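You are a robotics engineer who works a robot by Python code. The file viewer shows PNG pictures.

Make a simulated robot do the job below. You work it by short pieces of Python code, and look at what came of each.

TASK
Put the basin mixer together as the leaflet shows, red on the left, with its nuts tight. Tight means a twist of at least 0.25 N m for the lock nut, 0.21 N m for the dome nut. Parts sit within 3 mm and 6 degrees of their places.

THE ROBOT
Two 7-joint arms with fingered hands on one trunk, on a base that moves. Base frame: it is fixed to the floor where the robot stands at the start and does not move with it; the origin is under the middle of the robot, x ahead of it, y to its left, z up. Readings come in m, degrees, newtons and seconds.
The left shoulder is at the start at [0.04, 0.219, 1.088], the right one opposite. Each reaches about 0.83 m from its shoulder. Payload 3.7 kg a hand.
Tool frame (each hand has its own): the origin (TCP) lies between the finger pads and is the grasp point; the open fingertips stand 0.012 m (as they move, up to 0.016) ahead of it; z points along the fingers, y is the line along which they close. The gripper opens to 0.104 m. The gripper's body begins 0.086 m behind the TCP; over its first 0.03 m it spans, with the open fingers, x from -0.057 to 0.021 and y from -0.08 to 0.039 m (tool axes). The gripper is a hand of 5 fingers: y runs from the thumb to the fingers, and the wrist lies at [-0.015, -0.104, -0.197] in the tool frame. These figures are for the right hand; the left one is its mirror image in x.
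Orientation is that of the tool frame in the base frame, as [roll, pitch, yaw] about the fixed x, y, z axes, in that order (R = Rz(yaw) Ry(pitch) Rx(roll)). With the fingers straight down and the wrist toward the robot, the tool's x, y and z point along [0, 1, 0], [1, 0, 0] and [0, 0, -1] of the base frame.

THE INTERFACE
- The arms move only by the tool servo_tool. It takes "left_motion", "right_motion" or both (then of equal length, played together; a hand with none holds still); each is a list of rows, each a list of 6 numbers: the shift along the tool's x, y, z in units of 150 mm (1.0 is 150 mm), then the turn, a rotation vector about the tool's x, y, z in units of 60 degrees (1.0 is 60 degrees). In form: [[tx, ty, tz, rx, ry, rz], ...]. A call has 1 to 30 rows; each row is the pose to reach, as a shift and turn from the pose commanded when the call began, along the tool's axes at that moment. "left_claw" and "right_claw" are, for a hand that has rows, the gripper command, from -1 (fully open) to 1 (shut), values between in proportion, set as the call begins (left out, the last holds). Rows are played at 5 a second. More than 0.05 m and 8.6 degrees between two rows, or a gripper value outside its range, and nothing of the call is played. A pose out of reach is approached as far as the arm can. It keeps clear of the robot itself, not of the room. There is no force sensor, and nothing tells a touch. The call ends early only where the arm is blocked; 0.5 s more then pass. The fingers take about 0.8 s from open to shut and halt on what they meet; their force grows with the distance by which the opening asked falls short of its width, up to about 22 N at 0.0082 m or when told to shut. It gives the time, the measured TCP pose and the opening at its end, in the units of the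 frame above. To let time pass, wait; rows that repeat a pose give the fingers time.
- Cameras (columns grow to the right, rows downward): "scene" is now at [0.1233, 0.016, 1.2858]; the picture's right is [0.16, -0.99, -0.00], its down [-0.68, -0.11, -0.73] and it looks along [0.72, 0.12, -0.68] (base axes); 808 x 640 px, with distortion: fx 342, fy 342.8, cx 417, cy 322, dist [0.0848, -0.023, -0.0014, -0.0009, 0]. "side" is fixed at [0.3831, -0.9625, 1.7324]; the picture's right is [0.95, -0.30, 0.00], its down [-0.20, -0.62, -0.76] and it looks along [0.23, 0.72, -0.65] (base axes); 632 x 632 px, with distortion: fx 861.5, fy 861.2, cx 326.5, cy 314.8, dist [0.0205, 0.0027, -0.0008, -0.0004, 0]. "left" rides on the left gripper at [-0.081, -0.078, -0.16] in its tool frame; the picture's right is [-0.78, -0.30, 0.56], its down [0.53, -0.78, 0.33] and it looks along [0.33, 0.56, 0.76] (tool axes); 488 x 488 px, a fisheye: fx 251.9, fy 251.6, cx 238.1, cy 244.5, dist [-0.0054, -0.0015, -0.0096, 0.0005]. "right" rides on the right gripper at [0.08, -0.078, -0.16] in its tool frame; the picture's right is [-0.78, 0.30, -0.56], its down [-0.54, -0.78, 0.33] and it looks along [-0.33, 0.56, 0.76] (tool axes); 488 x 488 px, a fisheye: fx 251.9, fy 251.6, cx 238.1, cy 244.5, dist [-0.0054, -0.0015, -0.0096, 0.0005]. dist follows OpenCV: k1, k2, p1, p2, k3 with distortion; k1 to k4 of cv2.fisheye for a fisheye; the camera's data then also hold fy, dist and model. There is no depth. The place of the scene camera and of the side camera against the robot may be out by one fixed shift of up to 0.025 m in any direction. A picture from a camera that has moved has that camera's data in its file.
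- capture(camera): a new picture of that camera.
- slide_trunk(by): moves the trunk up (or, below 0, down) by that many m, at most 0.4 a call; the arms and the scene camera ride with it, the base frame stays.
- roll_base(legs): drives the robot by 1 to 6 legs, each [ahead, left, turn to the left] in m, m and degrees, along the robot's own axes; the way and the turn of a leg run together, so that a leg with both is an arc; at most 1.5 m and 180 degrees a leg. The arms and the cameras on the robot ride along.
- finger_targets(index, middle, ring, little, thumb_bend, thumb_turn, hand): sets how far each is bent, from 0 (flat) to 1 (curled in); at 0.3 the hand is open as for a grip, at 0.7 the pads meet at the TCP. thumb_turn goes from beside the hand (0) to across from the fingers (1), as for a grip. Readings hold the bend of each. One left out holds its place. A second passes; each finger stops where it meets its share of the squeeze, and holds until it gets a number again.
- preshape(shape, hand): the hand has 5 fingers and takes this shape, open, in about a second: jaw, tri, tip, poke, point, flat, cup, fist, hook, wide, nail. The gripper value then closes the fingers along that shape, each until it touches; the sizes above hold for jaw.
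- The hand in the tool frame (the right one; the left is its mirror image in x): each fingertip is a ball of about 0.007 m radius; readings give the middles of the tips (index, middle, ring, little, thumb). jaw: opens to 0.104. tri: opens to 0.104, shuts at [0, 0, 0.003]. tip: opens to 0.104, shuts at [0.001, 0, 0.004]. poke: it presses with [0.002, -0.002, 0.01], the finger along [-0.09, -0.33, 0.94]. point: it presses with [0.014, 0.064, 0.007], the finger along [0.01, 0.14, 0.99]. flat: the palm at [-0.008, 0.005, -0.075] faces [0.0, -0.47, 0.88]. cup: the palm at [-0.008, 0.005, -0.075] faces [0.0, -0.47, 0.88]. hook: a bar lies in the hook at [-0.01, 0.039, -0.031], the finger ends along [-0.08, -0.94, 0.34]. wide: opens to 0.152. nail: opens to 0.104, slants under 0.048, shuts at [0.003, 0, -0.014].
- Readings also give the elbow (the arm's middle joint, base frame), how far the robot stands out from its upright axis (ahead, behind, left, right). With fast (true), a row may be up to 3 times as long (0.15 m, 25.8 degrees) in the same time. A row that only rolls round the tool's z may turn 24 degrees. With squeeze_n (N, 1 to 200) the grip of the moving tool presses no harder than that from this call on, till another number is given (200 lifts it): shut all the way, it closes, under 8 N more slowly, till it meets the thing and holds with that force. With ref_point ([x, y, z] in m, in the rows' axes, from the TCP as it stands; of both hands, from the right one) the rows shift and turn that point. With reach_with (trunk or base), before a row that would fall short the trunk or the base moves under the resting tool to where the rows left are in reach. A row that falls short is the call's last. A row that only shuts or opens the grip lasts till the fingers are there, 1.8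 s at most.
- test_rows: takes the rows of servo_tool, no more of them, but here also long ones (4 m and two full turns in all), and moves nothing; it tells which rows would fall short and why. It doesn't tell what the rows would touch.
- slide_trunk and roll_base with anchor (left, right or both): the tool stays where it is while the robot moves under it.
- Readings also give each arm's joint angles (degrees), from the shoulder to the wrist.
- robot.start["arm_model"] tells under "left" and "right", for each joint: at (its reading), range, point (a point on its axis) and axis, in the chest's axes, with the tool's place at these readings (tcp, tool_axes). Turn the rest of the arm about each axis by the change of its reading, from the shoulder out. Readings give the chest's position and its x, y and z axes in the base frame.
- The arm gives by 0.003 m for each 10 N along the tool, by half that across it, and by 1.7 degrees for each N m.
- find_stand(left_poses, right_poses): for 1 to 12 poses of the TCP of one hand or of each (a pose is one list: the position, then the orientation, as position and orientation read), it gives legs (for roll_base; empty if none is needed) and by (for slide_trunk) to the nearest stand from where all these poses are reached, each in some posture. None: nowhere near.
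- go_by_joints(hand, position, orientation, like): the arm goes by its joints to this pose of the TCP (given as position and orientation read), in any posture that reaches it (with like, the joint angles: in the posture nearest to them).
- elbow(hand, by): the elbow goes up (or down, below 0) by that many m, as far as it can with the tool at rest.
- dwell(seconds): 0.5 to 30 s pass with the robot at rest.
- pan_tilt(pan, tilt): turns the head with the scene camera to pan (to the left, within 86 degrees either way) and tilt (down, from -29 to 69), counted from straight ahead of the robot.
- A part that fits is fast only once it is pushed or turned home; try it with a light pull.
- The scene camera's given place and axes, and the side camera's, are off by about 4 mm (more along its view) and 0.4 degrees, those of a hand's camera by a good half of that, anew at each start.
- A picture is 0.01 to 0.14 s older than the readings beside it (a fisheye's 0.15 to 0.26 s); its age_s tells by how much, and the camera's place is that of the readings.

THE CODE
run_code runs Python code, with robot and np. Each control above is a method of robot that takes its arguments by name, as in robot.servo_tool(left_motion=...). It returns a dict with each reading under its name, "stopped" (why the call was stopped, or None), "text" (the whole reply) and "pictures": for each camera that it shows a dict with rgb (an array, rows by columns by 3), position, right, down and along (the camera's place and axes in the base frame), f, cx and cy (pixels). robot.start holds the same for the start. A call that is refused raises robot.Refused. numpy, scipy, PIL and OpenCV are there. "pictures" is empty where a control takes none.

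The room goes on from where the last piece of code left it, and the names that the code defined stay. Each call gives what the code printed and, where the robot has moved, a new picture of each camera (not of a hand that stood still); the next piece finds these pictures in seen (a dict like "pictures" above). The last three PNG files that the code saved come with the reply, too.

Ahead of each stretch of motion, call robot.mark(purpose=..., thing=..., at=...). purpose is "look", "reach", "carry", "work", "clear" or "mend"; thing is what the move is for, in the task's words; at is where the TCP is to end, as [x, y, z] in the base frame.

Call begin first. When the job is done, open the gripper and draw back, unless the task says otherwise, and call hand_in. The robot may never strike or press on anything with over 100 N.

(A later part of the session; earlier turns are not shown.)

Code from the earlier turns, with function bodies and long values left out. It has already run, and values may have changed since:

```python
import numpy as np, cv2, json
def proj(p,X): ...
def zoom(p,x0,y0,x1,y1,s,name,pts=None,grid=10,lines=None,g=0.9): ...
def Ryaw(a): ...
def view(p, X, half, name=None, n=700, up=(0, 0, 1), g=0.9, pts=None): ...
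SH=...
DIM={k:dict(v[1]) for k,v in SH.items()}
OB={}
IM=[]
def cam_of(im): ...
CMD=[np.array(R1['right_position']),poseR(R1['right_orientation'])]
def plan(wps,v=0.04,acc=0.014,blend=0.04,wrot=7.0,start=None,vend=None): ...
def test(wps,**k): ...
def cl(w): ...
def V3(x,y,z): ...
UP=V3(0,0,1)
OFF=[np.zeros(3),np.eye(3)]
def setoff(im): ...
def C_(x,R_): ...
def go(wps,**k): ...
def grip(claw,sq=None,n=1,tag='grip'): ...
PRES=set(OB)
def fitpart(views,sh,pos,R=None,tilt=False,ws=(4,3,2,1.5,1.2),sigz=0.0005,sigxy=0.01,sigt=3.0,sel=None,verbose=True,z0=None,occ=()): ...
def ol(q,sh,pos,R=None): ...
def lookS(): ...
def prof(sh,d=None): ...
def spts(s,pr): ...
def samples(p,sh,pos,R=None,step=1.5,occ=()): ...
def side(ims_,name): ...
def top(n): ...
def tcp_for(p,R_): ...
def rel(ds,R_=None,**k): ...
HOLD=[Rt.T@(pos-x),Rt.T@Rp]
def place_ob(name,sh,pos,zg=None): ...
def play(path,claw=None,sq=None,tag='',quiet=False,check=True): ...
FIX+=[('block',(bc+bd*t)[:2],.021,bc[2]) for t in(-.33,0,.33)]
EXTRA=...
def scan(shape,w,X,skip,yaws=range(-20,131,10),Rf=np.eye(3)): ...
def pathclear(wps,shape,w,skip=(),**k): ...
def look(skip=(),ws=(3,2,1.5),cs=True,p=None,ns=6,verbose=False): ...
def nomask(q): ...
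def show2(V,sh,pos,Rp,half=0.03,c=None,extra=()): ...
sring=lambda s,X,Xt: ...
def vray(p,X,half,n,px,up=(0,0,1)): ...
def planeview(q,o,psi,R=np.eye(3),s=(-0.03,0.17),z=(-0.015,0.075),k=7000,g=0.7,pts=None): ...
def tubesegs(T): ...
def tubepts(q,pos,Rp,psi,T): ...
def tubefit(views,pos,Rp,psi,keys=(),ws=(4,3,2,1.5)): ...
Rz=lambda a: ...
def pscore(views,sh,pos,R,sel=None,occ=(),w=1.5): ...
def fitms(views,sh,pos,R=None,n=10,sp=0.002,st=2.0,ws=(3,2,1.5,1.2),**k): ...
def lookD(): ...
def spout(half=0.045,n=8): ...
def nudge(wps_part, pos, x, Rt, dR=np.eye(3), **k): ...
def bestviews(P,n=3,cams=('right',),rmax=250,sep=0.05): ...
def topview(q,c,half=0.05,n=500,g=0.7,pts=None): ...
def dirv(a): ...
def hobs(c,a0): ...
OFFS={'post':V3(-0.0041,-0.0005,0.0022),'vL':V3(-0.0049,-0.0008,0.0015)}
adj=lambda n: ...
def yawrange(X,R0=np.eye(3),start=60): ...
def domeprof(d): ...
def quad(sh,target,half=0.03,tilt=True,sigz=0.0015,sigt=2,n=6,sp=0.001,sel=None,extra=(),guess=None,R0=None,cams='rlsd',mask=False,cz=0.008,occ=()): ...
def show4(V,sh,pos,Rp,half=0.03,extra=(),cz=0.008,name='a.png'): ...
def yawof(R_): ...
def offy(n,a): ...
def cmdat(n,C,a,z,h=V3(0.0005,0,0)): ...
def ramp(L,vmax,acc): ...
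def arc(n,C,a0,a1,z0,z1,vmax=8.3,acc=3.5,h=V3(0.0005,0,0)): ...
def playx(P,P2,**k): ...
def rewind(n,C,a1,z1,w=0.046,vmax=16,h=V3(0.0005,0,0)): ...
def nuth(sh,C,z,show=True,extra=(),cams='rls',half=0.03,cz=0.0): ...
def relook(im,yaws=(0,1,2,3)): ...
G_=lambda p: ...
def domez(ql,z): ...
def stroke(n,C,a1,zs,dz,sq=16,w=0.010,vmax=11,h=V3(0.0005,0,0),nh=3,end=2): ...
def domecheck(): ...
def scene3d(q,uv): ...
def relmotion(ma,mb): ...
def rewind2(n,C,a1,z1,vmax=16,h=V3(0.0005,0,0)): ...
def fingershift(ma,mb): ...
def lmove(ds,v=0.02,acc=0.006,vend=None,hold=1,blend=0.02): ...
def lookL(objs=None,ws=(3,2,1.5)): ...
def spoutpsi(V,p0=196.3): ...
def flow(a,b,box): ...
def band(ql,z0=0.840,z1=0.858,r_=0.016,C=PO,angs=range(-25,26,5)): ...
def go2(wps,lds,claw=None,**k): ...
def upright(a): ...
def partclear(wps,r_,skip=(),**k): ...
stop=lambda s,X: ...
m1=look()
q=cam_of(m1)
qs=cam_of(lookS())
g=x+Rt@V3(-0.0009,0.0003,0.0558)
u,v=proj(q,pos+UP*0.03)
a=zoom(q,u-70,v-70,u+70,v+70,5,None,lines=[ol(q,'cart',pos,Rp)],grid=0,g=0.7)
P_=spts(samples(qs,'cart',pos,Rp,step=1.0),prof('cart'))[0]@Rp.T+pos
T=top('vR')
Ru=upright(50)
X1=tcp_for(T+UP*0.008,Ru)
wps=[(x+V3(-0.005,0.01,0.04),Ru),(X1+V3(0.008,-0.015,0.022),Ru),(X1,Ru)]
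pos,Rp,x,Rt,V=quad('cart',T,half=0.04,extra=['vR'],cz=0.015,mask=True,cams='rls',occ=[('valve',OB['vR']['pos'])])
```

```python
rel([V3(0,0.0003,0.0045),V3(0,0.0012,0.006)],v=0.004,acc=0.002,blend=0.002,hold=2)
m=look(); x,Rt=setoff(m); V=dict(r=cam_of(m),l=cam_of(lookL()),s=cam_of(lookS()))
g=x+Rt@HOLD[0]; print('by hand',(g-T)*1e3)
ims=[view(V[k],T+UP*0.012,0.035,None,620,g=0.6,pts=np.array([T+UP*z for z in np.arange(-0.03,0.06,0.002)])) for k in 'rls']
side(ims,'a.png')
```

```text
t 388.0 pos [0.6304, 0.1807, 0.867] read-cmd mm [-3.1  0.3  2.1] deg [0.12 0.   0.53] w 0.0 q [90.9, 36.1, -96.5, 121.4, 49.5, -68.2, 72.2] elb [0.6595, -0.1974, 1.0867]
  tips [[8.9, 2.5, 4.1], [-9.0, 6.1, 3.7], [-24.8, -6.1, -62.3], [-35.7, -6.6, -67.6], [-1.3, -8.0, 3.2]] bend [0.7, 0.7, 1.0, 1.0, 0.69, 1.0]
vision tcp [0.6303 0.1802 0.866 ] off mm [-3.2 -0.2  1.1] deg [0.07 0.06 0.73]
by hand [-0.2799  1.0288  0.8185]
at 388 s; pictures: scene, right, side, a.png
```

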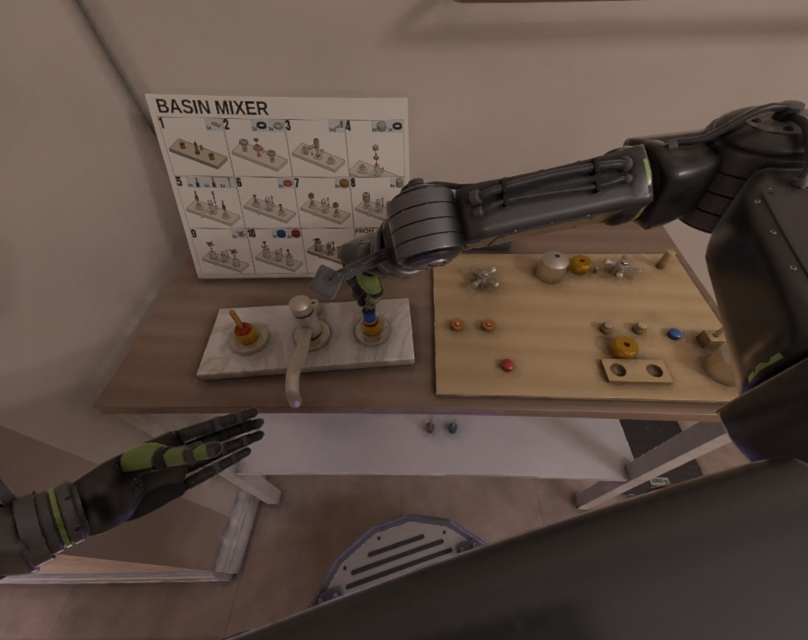

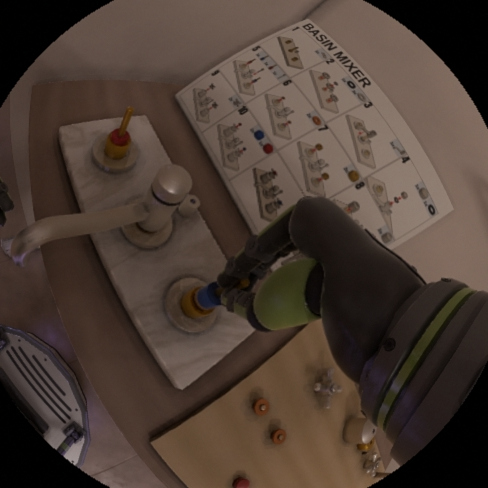

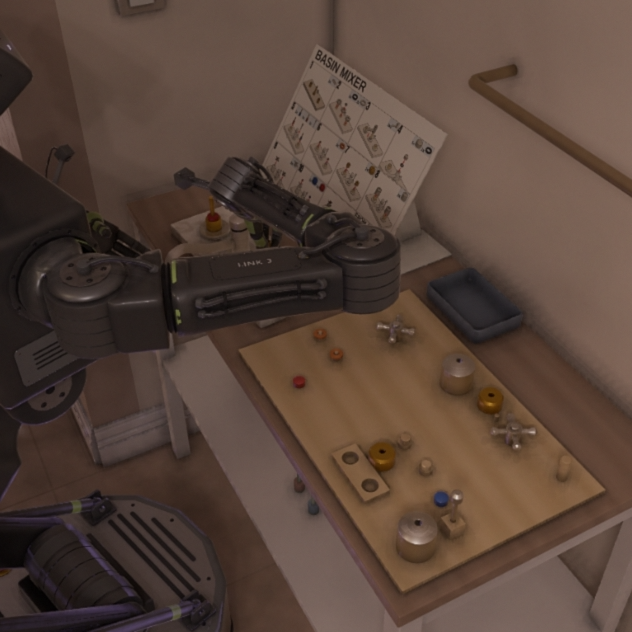

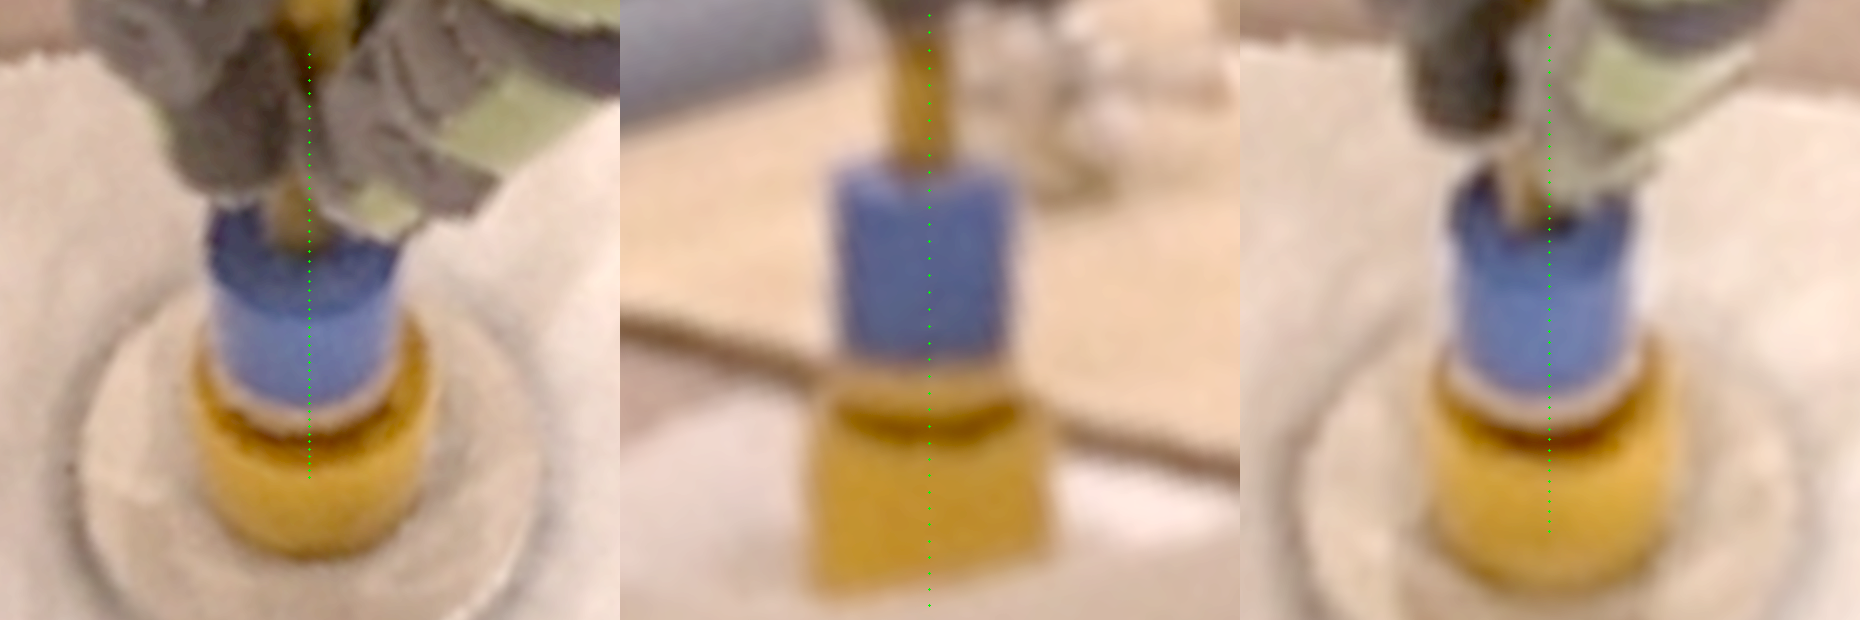

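```python
def tri3(T,cz=0.012,half=0.035,cams='rls'):
    m=look(); x,Rt=setoff(m); V=dict(r=cam_of(m),l=cam_of(lookL()),s=cam_of(lookS()))
    if 'd' in cams: V['d']=cam_of(lookD())
    g=x+Rt@HOLD[0]; print('by hand',((g-T)*1e3).round(2))
    ims=[view(V[k],T+UP*cz,half,None,620,g=0.6,pts=np.array([T+UP*z for z in np.arange(-0.03,0.06,0.002)])) for k in cams]
    for k in cams:
        a=T-V[k]['position']; rt=np.cross(a,UP); print(k,'right',(rt/np.linalg.norm(rt))[:2].round(2),end='; ')
    print('px/mm',round(620/half/2e3,2))
    side(ims,'a.png'); return m,x,Rt,V
rel([V3(0,-0.0009,-0.0005),V3(0,-0.0009,-0.005)],v=0.002,acc=0.001,blend=0.001,hold=2)
m,x,Rt,V=tri3(T)
```

```text
t 389.5 pos [0.6298, 0.1786, 0.8618] read-cmd mm [-3.7 -0.9  1.9] deg [0.12 0.   0.53] w 0.0 q [90.6, 36.3, -97.7, 121.6, 48.3, -67.4, 72.9] elb [0.664, -0.1995, 1.0881]
  tips [[8.9, 2.5, 4.1], [-9.0, 6.1, 3.7], [-24.8, -6.1, -62.3], [-35.7, -6.6, -67.6], [-1.3, -8.0, 3.2]] bend [0.7, 0.7, 1.0, 1.0, 0.69, 1.0]
vision tcp [0.6304 0.1786 0.8609] off mm [-3.1 -0.9  1. ] deg [0.12 0.05 0.74]
by hand [-0.13 -0.48 -4.26]
r right [ 0.17 -0.99]; l right [-0.66 -0.75]; s right [ 0.41 -0.91]; px/mm 8.86
at 390 s; pictures: scene, right, side, a.png
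```

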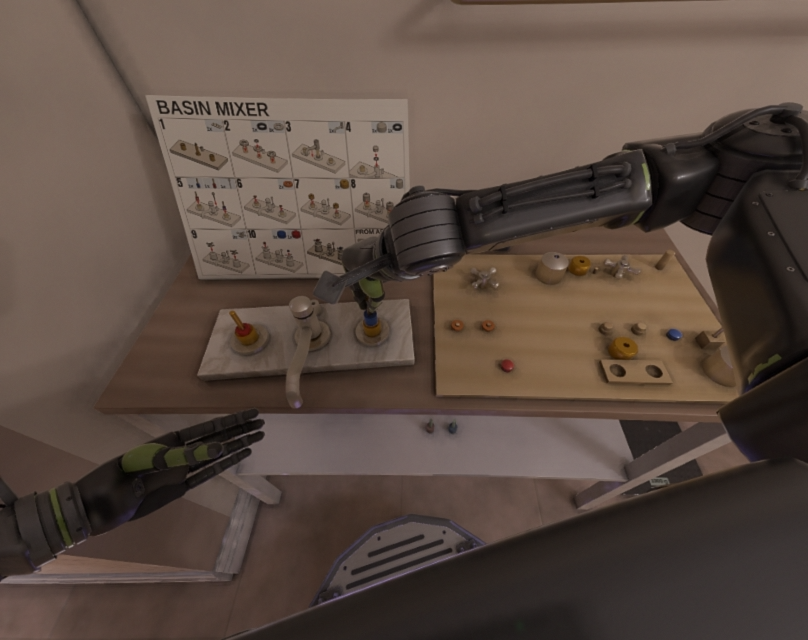

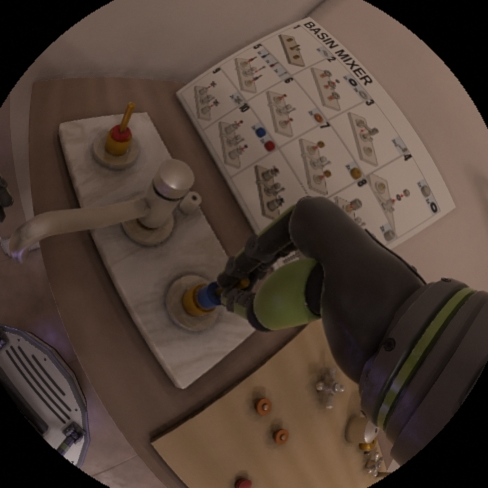

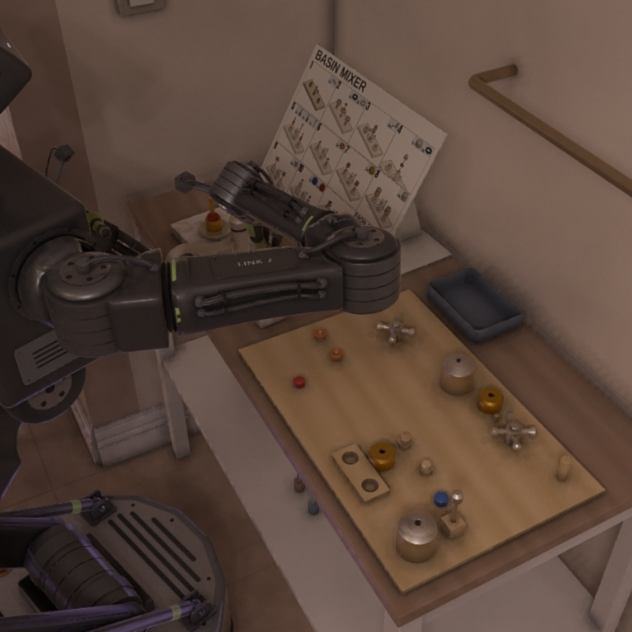

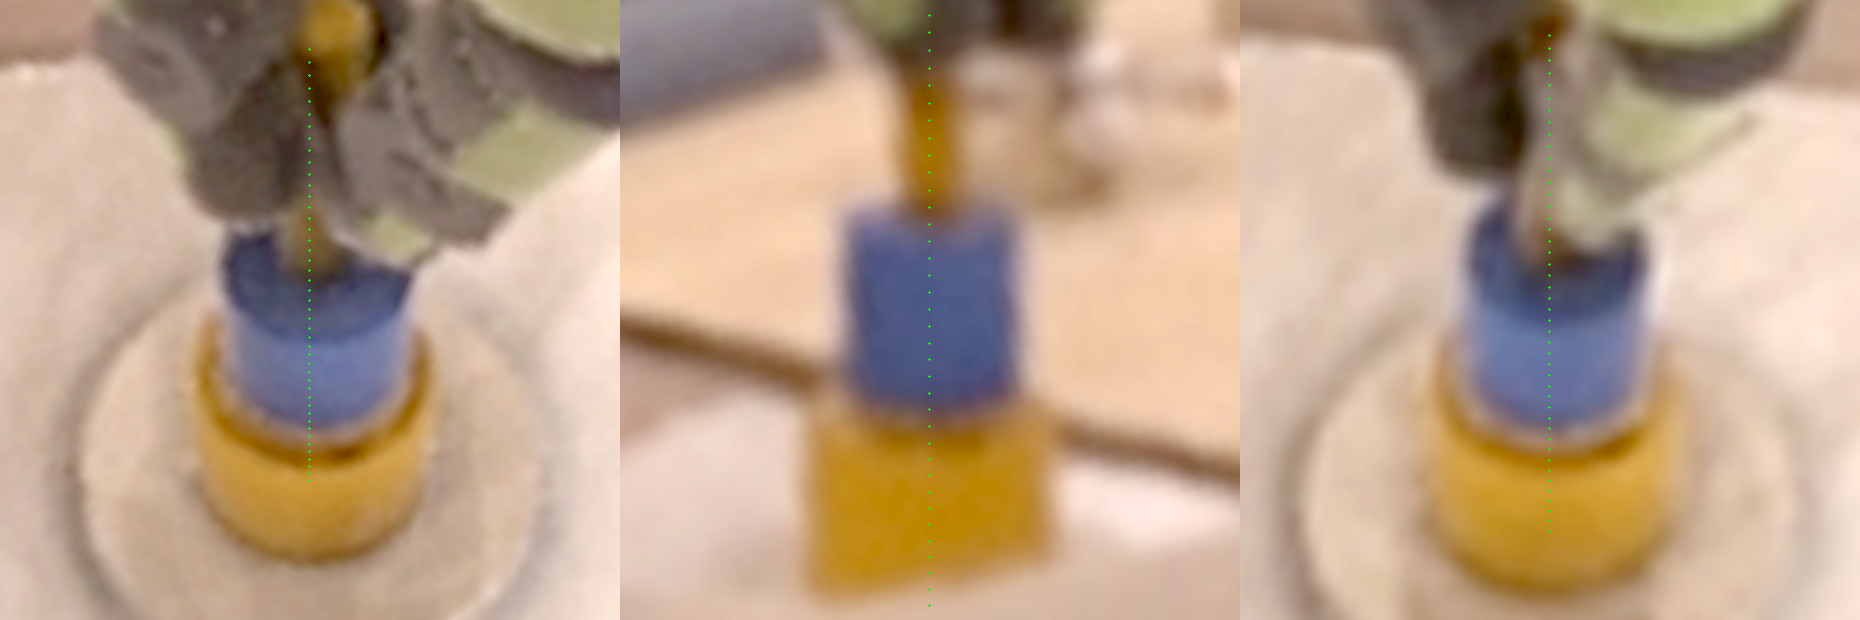

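```python
rel([V3(0,0.0002,-0.0188)],v=0.005,acc=0.002,hold=2)
m,x,Rt,V=tri3(T)
```

```text
t 391.2 pos [0.63, 0.1796, 0.8441] read-cmd mm [-3.5 -0.1  3. ] deg [ 0.19 -0.06  0.52] w 0.0 q [88.3, 36.0, -98.6, 121.1, 45.2, -66.8, 73.7] elb [0.6583, -0.1979, 1.0785]
  tips [[8.9, 2.5, 4.1], [-9.0, 6.1, 3.7], [-24.8, -6.1, -62.3], [-35.7, -6.6, -67.6], [-1.3, -8.0, 3.2]] bend [0.7, 0.7, 1.0, 1.0, 0.69, 1.0]
vision tcp [0.6298 0.1794 0.8438] off mm [-3.7 -0.3  2.7] deg [ 0.17 -0.04  0.71]
by hand [ -0.68   0.32 -21.37]
r right [ 0.16 -0.99]; l right [-0.66 -0.75]; s right [ 0.41 -0.91]; px/mm 8.86
at 391 s; pictures: scene, right, side, a.png
```

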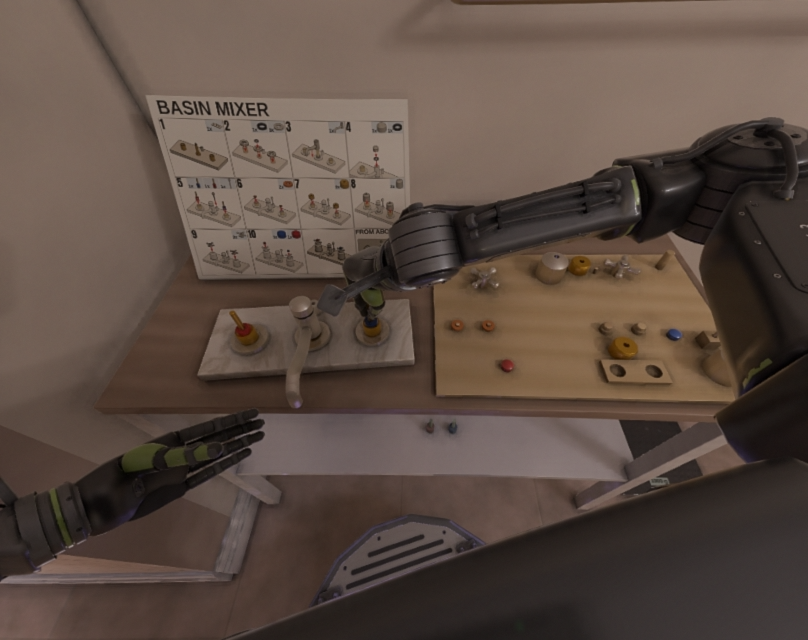

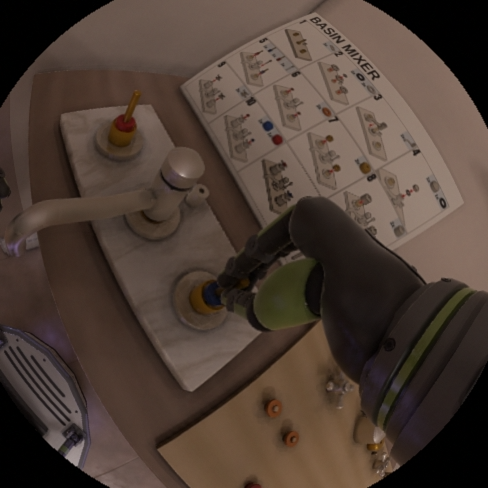

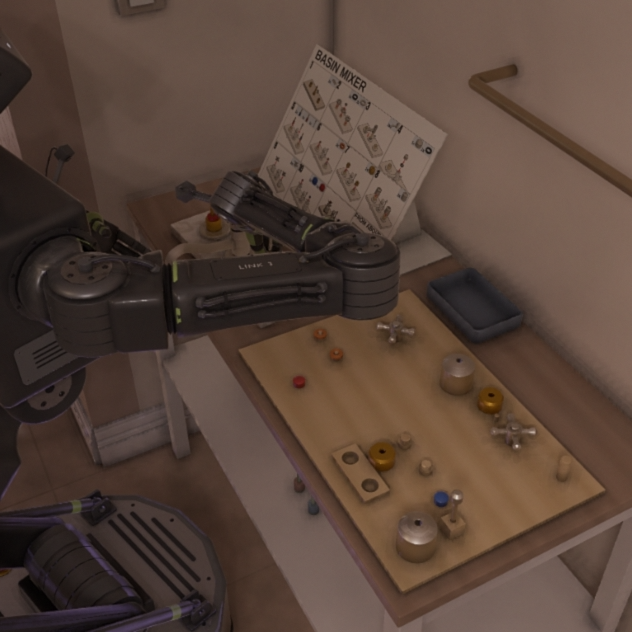

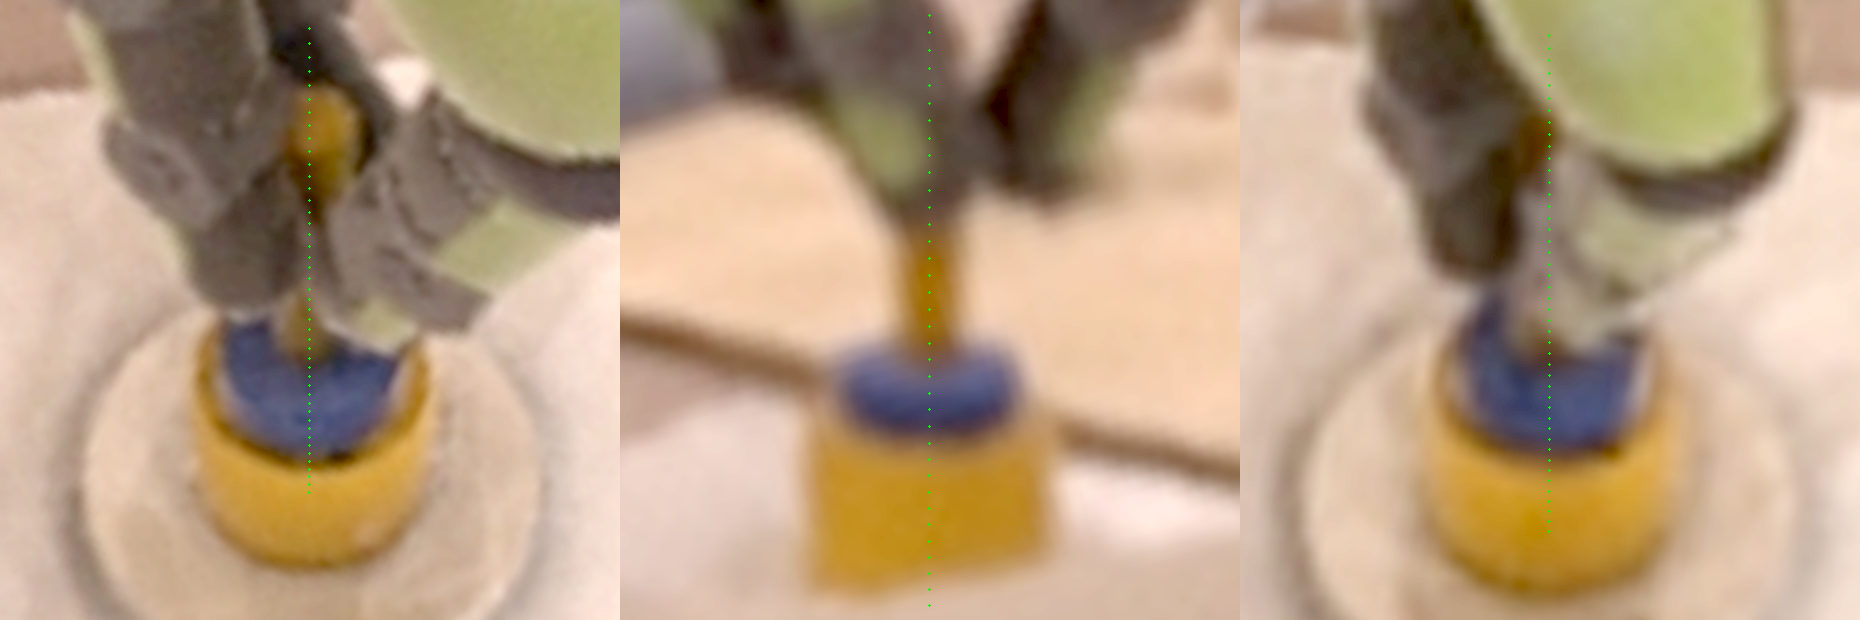

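```python
OFFS['vR']=V3(-0.0033,-0.0004,0.0011)
RB=V3(0.7353,-0.3757,0.8412)
print(EXTRA['rod'],FIX)
ids=bestviews(RB-UP*0.03,n=3); print(ids,[np.linalg.norm(cam_of(IM[i])['position']-RB).round(3) for i in ids])
pts=np.array([RB-UP*z for z in np.arange(0,0.075,0.01)])
ims=[view(cam_of(IM[i]),RB-UP*0.03,0.06,None,600,g=0.7,pts=pts) for i in ids]
side(ims,'a.png')
q=V['r']; 
zoom(q,180,0,470,290,4,'b.png',grid=0,g=0.8)
```

```text
[(array([ 0.7353, -0.3757]), 0.009, np.float64(0.8502346566215537))] [('pegA', array([ 0.7311, -0.2176]), 0.01, np.float64(0.782861394174173)), ('pegB', array([ 0.7412, -0.2722]), 0.01, np.float64(0.7828548737451886)), ('rodblk', array([ 0.7354, -0.3749]), 0.018, np.float64(0.7896795521940987)), ('block', array([ 0.6452, -0.2197]), 0.021, np.float64(0.7748479181544139)), ('block', array([ 0.6505, -0.2506]), 0.021, np.float64(0.7748479181544139)), ('block', array([ 0.6559, -0.2814]), 0.021, np.float64(0.7748479181544139))]
[100, 260, 7] [np.float64(0.123), np.float64(0.151), np.float64(0.558)]
at 391 s; pictures: a.png, b.png
```

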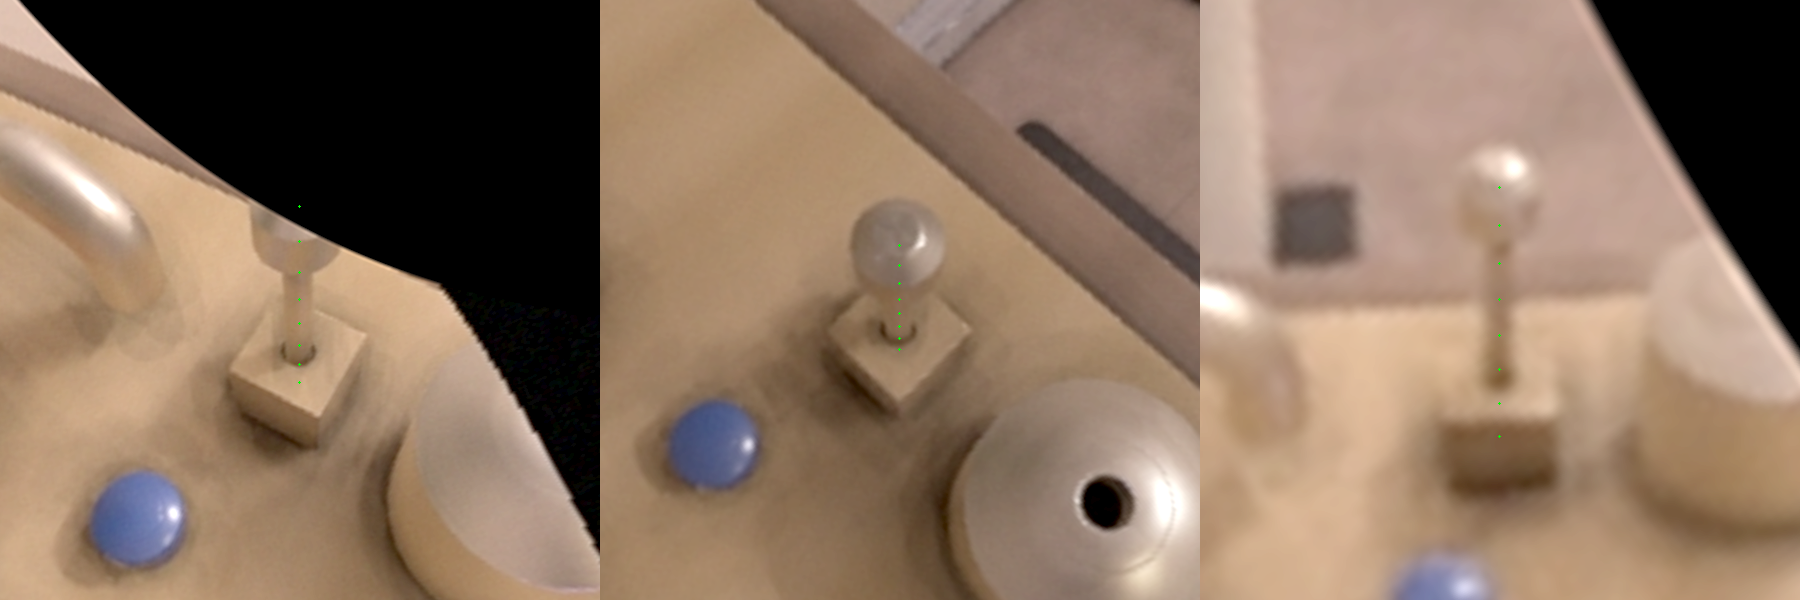

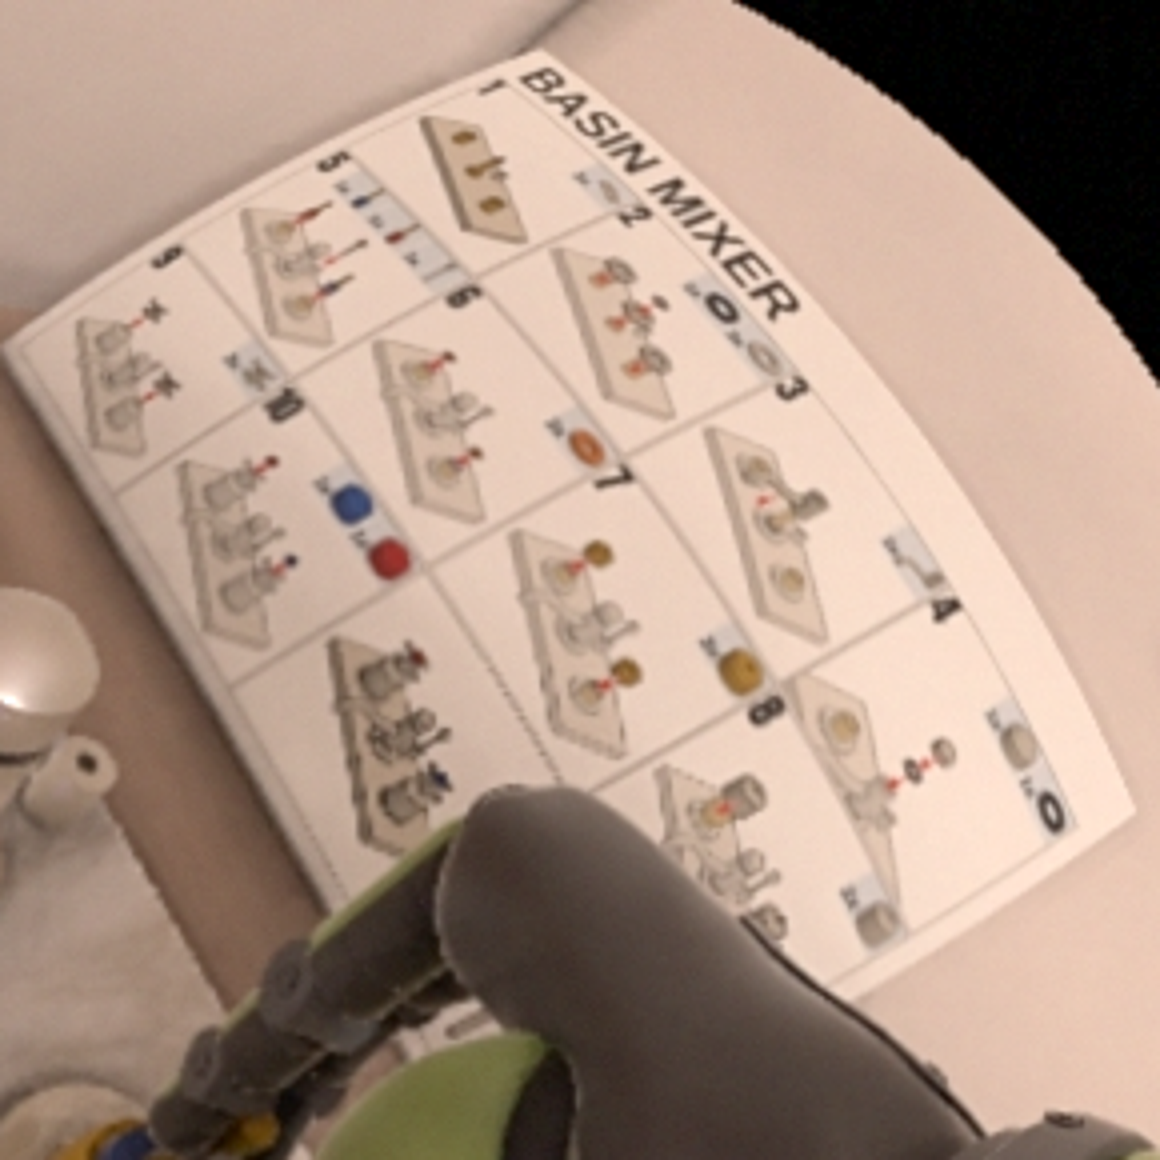

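```python
place_ob('cBp','cart',[0.6333,0.1812,0.7892])
scan('tri',0.04,RB+UP*0.004,('rod',),yaws=range(0,121,15))
print()
scan('tri',0.035,V3(0.6578,0.295,0.853),(),yaws=range(30,151,15))
```

```text
0 (16.3, 'sh2') ok [ 16. 126. -63. 114.  61. -10.  66.]
15 (16.3, 'sh2') ok [-10. 134. -60. 108.  73.  20.  52.]
30 (16.9, 'sh2') ok [ 52. 117. -80. 102. 126. -31. -36.]
45 (18.9, 'sh2') ok [ 54. 114. -80.  94. 138. -42. -60.]
60 (22.5, 'sh2') ok [ 50. 110. -76.  87. 144. -53. -78.]
75 (27.4, 'sh2') ok [ 44. 106. -69.  79. 147. -65. -92.]
90 (32.5, 'sh2') ok [  36.  101.  -59.   72.  144.  -76. -102.]
105 (27.0, 'sh2') ok [  30.   95.  -47.   66.  137.  -89. -111.]
120 (22.1, 'sh2') ok [  30.   88.  -37.   61.  124. -102. -119.]

30 (-1.1, 'domeP') ok [ 60.   4. -59.  90.  23. -97.  58.]
45 (5.3, 'domeP') ok [ 61.   8. -59.  92.  31. -89.  45.]
60 (13.5, 'domeP') ok [ 61.  11. -58.  91.  41. -81.  30.]
75 (22.2, 'domeP') ok [ 63.  13. -58.  88.  52. -75.  13.]
90 (30.8, 'domeP') ok [ 65.  14. -59.  82.  65. -72.  -6.]
105 (30.9, 'domeP') ok [ 68.  13. -60.  75.  77. -73. -26.]
120 (24.1, 'domeP') ok [ 70.   9. -60.  65.  87. -77. -46.]
135 (16.1, 'domeP') ok [ 74.   4. -61.  53.  94. -85. -65.]
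150 (6.9, 'domeP') ok [ 78.  -3. -63.  37.  97. -93. -84.]
at 391 s; pictures: none, as the robot has not moved
```

```python
print(SH['cap'][0](DIM['cap']))
```

```text
[(0, 0, 0), (np.float64(9.756191898937942), 0, 1), (np.float64(9.756191898937942), np.float64(8.888320214845534), 1), (np.float64(5.853715139362765), np.float64(10.088320214845533), 0), (0, np.float64(10.688320214845534), 0)]
at 391 s; pictures: none, as the robot has not moved
```

```python
def rodprof(d):
    a0=np.arcsin(d['rs']/d['R']); A=np.linspace(a0,np.pi,11)[:-1]
    return [(0,-d['L'],0),(d['rs'],-d['L'],1)]+[(d['R']*np.sin(a),-d['R']*np.cos(a),0) for a in A]+[(0,d['R'],0)]
SH['rod']=(rodprof,dict(R=8,rs=2.7,L=51)); DIM['rod']=dict(R=8.3,rs=2.7,L=51)
vs=[nomask(cam_of(IM[i])) for i in (100,260,7)]
for R_ in (7.6,8.0,8.3,8.6,9.0):
    for rs in (2.5,2.8,3.1):
        DIM['rod'].update(R=R_,rs=rs); p,Rp=fitpart(vs,'rod',RB,tilt=True,sigz=0.002,sigxy=0.002,ws=(2,1.5,1.2),verbose=False,sigt=1.5); print(R_,rs,round(pscore(vs,'rod',p,Rp)),p,np.degrees(Rp[:2,2]).round(1))
```

```text
7.6 2.5 90 [ 0.7359 -0.3758  0.8412] [ 0.4 -0.7]
7.6 2.8 107 [ 0.7359 -0.3758  0.8413] [ 0.2 -0.3]
7.6 3.1 110 [ 0.7363 -0.3759  0.8402] [ 1.9 -1.1]
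8.0 2.5 93 [ 0.736  -0.3756  0.8401] [ 0.2 -0.4]
8.0 2.8 109 [ 0.7358 -0.3755  0.8406] [0.1 0.1]
8.0 3.1 114 [ 0.7363 -0.3758  0.8395] [ 1.7 -0.8]
8.3 2.5 94 [ 0.7357 -0.3756  0.8399] [-0.2 -0.3]
8.3 2.8 111 [ 0.7356 -0.3756  0.8401] [-0.3  0.1]
8.3 3.1 111 [ 0.736  -0.3758  0.8392] [ 1.2 -0.6]
8.6 2.5 96 [ 0.7354 -0.3756  0.8396] [-0.7 -0.3]
8.6 2.8 112 [ 0.7355 -0.3756  0.8395] [-0.7  0.2]
8.6 3.1 110 [ 0.7358 -0.3758  0.8388] [ 0.8 -0.5]
9.0 2.5 96 [ 0.735  -0.3758  0.8389] [-1.2 -0.1]
9.0 2.8 109 [ 0.7353 -0.3755  0.8388] [-1.1  0.5]
9.0 3.1 109 [ 0.7357 -0.3756  0.838 ] [ 0.5 -0.1]
at 391 s; pictures: none, as the robot has not moved
```

```python
DIM['rod'].update(R=8.3,rs=2.9); RB=V3(0.7357,-0.3756,0.840)
robot.mark(purpose='clear',thing='blue cartridge',at=(x+UP*0.04).tolist())
p0=CMD[0].copy()
P=plan([(p0+UP*0.0015,CMD[1])],v=0.002,acc=0.002)
OFF[0]=V3(-0.002,-0.0005,0.0012)
Rg=Ryaw(40)
wps=[(x+V3(0,0,0.075),Ryaw(50)),(RB+V3(-0.005,0.03,0.085),Rg),(RB+UP*0.018,Rg)]
pathclear(wps,'tri',0.036,skip=('cBp',))
test([C_(*w) for w in wps])
play(P+P[-1:]*2,claw=cl(0.038),quiet=True)
robot.mark(purpose='reach',thing='pop-up rod',at=(RB+UP*0.004).tolist())
go(wps,hold=2)
m0=look(); x,Rt=setoff(m0); q=cam_of(m0)
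pos,Rp=fitms([q],'rod',RB,tilt=False,sigz=0.0007,sigxy=0.002,n=5,sp=0.001)
print('in tool',(Rt.T@(pos-x)*1e3).round(1))
u,v=proj(q,pos); zoom(q,u-70,v-70,u+70,v+70,5,'a.png',lines=[ol(q,'rod',pos)],grid=0,g=0.7)
```

```text
path clearance (8.9, 'rod') at [ 0.7377 -0.3751  0.8568] 83 84
20 rows: every row is in reach
right fingertips at the last pose, as now bent (base frame): [[0.735, -0.366, 0.854], [0.748, -0.378, 0.855], [0.749, -0.398, 0.92], [0.756, -0.407, 0.926], [0.732, -0.381, 0.855]]
t 398.2 pos [0.738, -0.3748, 0.8591] read-cmd mm [0.3 0.3 2.3] deg [ 0.23 -0.12  0.21] w 0.0392 q [103.3, 115.9, -101.3, 97.8, 104.7, -59.9, -35.2] elb [0.3776, -0.4811, 1.0504]
  tips [[7.0, 25.4, 3.5], [-8.8, 26.3, 4.3], [-25.2, -6.4, -56.0], [-37.1, -8.8, -62.0], [0.0, -27.2, 3.0]] bend [0.56, 0.56, 0.95, 0.96, 0.55, 1.0]
vision tcp [ 0.7388 -0.377   0.8581] off mm [ 1.1 -1.9  1.3] deg [0.32 0.03 0.38]
  score 39 [ 0.7355 -0.3751  0.8402] [0. 0.]
  score 39 [ 0.7356 -0.3751  0.8402] [0. 0.]
  score 39 [ 0.7356 -0.3751  0.8401] [0. 0.]
in tool [ 3.5 -1.4 17.9]
at 398 s; pictures: scene, right, side, a.png
```

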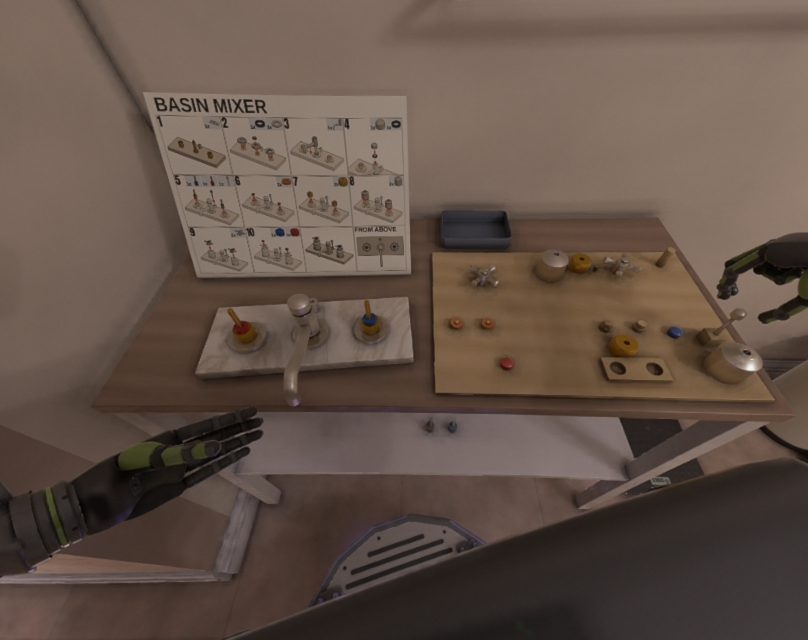

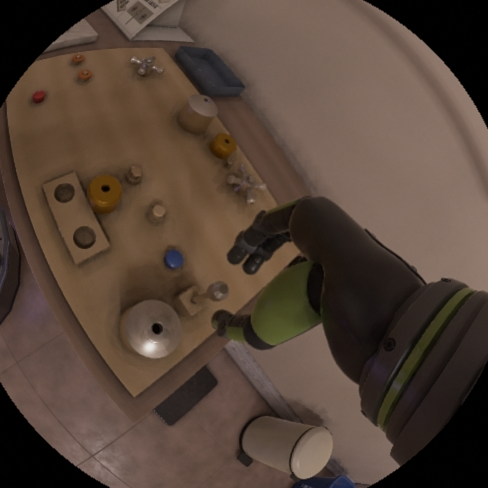

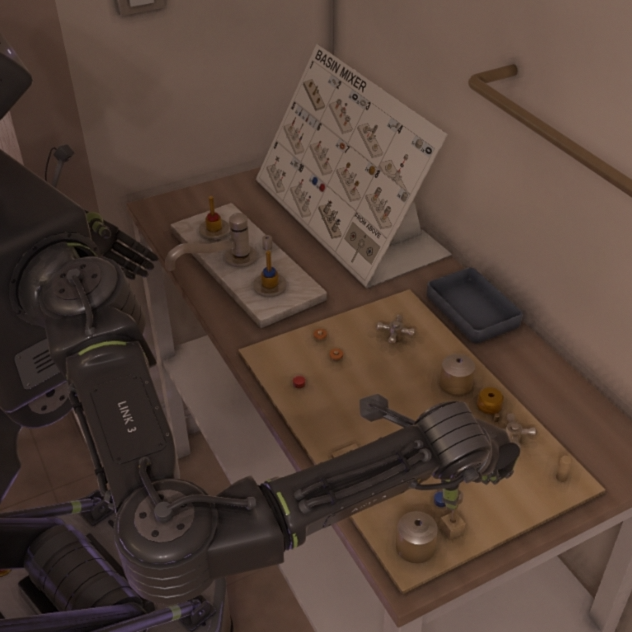

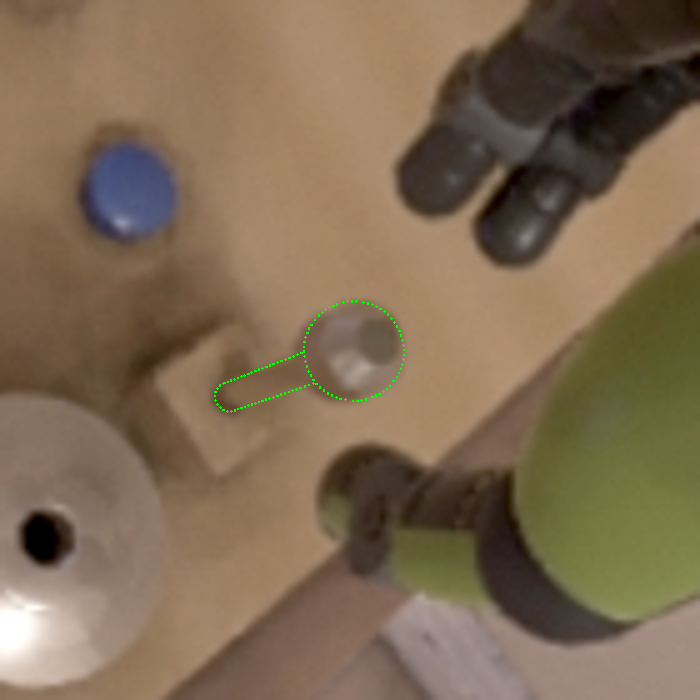

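```python
vs=[q,nomask(cam_of(IM[100])),nomask(cam_of(IM[260])),nomask(cam_of(IM[7])),cam_of(lookS())]
best=[]
for R_ in (8.0,8.5,9.0,9.5):
    for rs in (2.7,3.0):
        DIM['rod'].update(R=R_,rs=rs); p,Rp=fitpart(vs,'rod',RB,tilt=True,sigz=0.002,sigxy=0.002,ws=(2,1.5,1.2),verbose=False,sigt=1.0); s=pscore(vs,'rod',p,Rp); best.append((s,R_,rs,p)); print(R_,rs,round(s),p,np.degrees(Rp[:2,2]).round(1))
best.sort(key=lambda t:-t[0]); _,R_,rs,RB=best[0]; DIM['rod'].update(R=R_,rs=rs)
pos,Rp=fitpart([q],'rod',RB,sigz=0.0003,sigxy=0.002,ws=(2,1.5,1.2)); print('in tool',(Rt.T@(pos-x)*1e3).round(1))
```

```text
8.0 2.7 174 [ 0.736  -0.3756  0.8399] [ 1.6 -1.1]
8.0 3.0 176 [ 0.7361 -0.3756  0.8399] [ 1.5 -0.8]
8.5 2.7 184 [ 0.7356 -0.3755  0.8395] [ 0.9 -1. ]
8.5 3.0 184 [ 0.7356 -0.3754  0.8395] [ 0.8 -0.6]
9.0 2.7 191 [ 0.7354 -0.3752  0.839 ] [ 0.6 -0.5]
9.0 3.0 188 [ 0.7355 -0.3752  0.8389] [ 0.5 -0.1]
9.5 2.7 179 [ 0.7351 -0.375   0.839 ] [ 0.2 -0.2]
9.5 3.0 179 [ 0.7352 -0.375   0.8388] [0.2 0.2]
rod pos [ 0.7355 -0.375   0.8391] axis deg [0. 0.] sd [0.25 0.14 0.3 ] [0. 0.] n [70] mad 0.31
in tool [ 3.6 -1.3 19.1]
at 398 s; pictures: none, as the robot has not moved
```

```python
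DIM['rod'].update(R=9.0,rs=2.9); RB=pos.copy()
d=Rt@(Rt.T@(pos-x)-V3(0,0.0012,0.0038)); print(d)
rel([d*V3(1,1,0.4),d],v=0.007,acc=0.003,blend=0.004,hold=2)
m0=look(); x,Rt=setoff(m0); q=cam_of(m0)
pos,Rp=fitpart([q],'rod',RB,sigz=0.0003,sigxy=0.002,ws=(2,1.5,1.2)); print('in tool',(Rt.T@(pos-x)*1e3).round(1))
u,v=proj(q,pos); zoom(q,u-70,v-70,u+70,v+70,5,'a.png',lines=[ol(q,'rod',pos)],grid=0,g=0.7)
```

```text
[-0.0042  0.0012 -0.0152]
t 399.7 pos [0.7337, -0.3744, 0.8433] read-cmd mm [ 0.2 -0.5  1.7] deg [ 0.31 -0.06  0.21] w 0.0392 q [103.0, 116.7, -103.9, 98.6, 104.8, -57.1, -36.2] elb [0.3735, -0.4798, 1.0511]
  tips [[7.0, 25.4, 3.5], [-8.8, 26.3, 4.3], [-25.2, -6.4, -56.0], [-37.1, -8.8, -62.0], [0.0, -27.2, 3.0]] bend [0.56, 0.56, 0.95, 0.96, 0.55, 1.0]
vision tcp [ 0.7347 -0.3744  0.8424] off mm [ 1.3 -0.5  0.9] deg [ 0.31 -0.01  0.37]
rod pos [ 0.7353 -0.3751  0.839 ] axis deg [-0.  0.] sd [0.27 0.12 0.29] [0. 0.] n [84] mad 0.36
in tool [-0.9 -0.1  3.4]
at 400 s; pictures: scene, right, side, a.png
```

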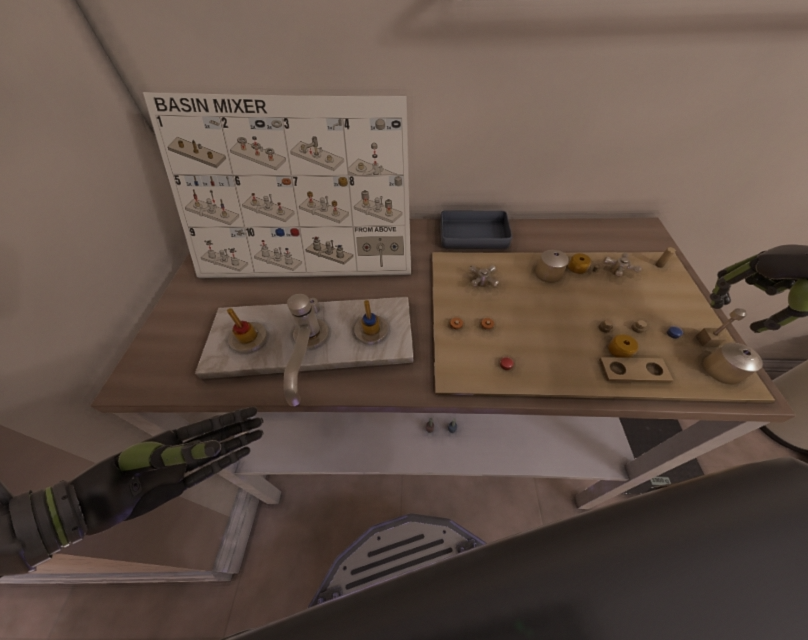

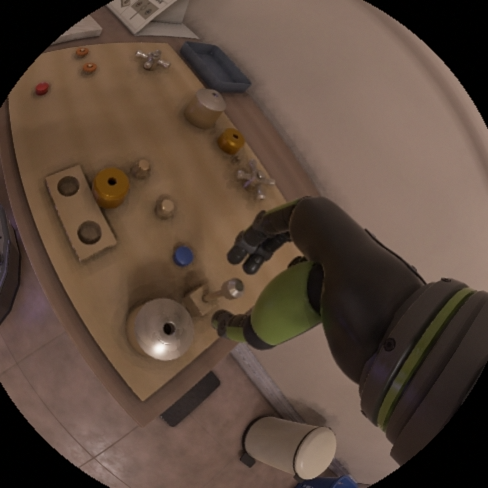

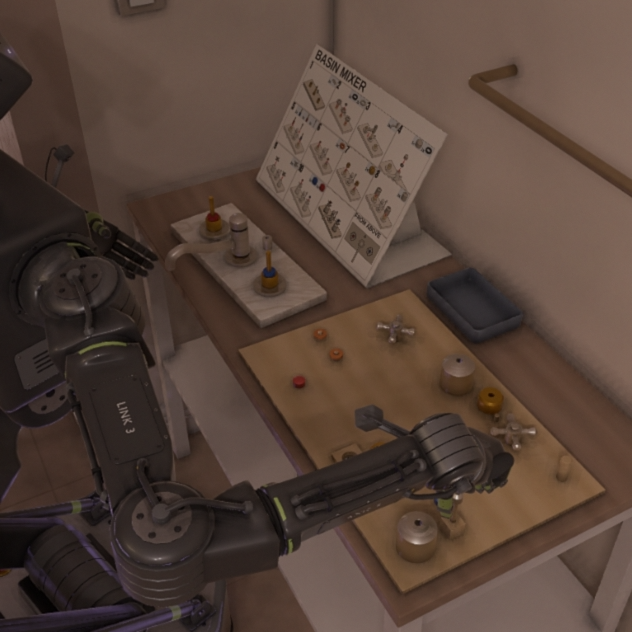

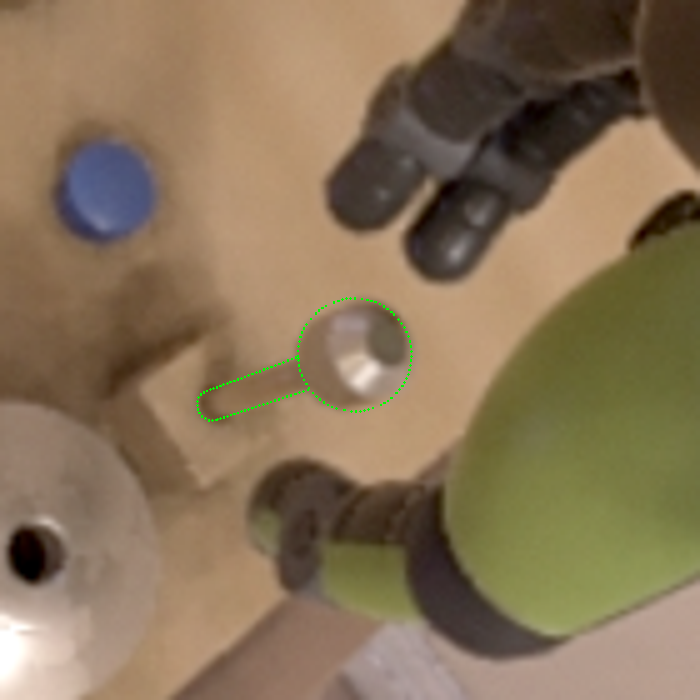

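```python
grip(cl(0.004),5,n=3)
m1=look(); x,Rt=setoff(m1); q=cam_of(m1)
pos,Rp=fitpart([nomask(q)],'rod',RB,sigz=0.0003,sigxy=0.002,ws=(2,1.5,1.2)); print('in tool',(Rt.T@(pos-x)*1e3).round(1))
u,v=proj(q,pos); zoom(q,u-70,v-70,u+70,v+70,5,'a.png',lines=[ol(q,'rod',pos)],grid=0,g=0.7)
```

```text
t 401.9 pos [0.7337, -0.3744, 0.8433] read-cmd mm [ 0.2 -0.5  1.7] deg [ 0.31 -0.06  0.21] w 0.0113 q [103.0, 116.7, -103.9, 98.6, 104.8, -57.1, -36.2] elb [0.3735, -0.4798, 1.0511]
  tips [[8.0, 11.0, 3.4], [-9.0, 12.1, 2.9], [-24.6, -7.0, -61.4], [-36.0, -8.4, -67.2], [-0.4, -13.6, 3.2]] bend [0.67, 0.67, 0.99, 1.0, 0.66, 1.0]
vision tcp [ 0.7347 -0.3744  0.8424] off mm [ 1.3 -0.5  0.8] deg [ 0.32 -0.03  0.38]
rod pos [ 0.7355 -0.375   0.839 ] axis deg [ 0. -0.] sd [0.29 0.13 0.3 ] [0. 0.] n [78] mad 0.34
in tool [-1.   0.2  3.3]
at 402 s; pictures: scene, right, side, a.png
```

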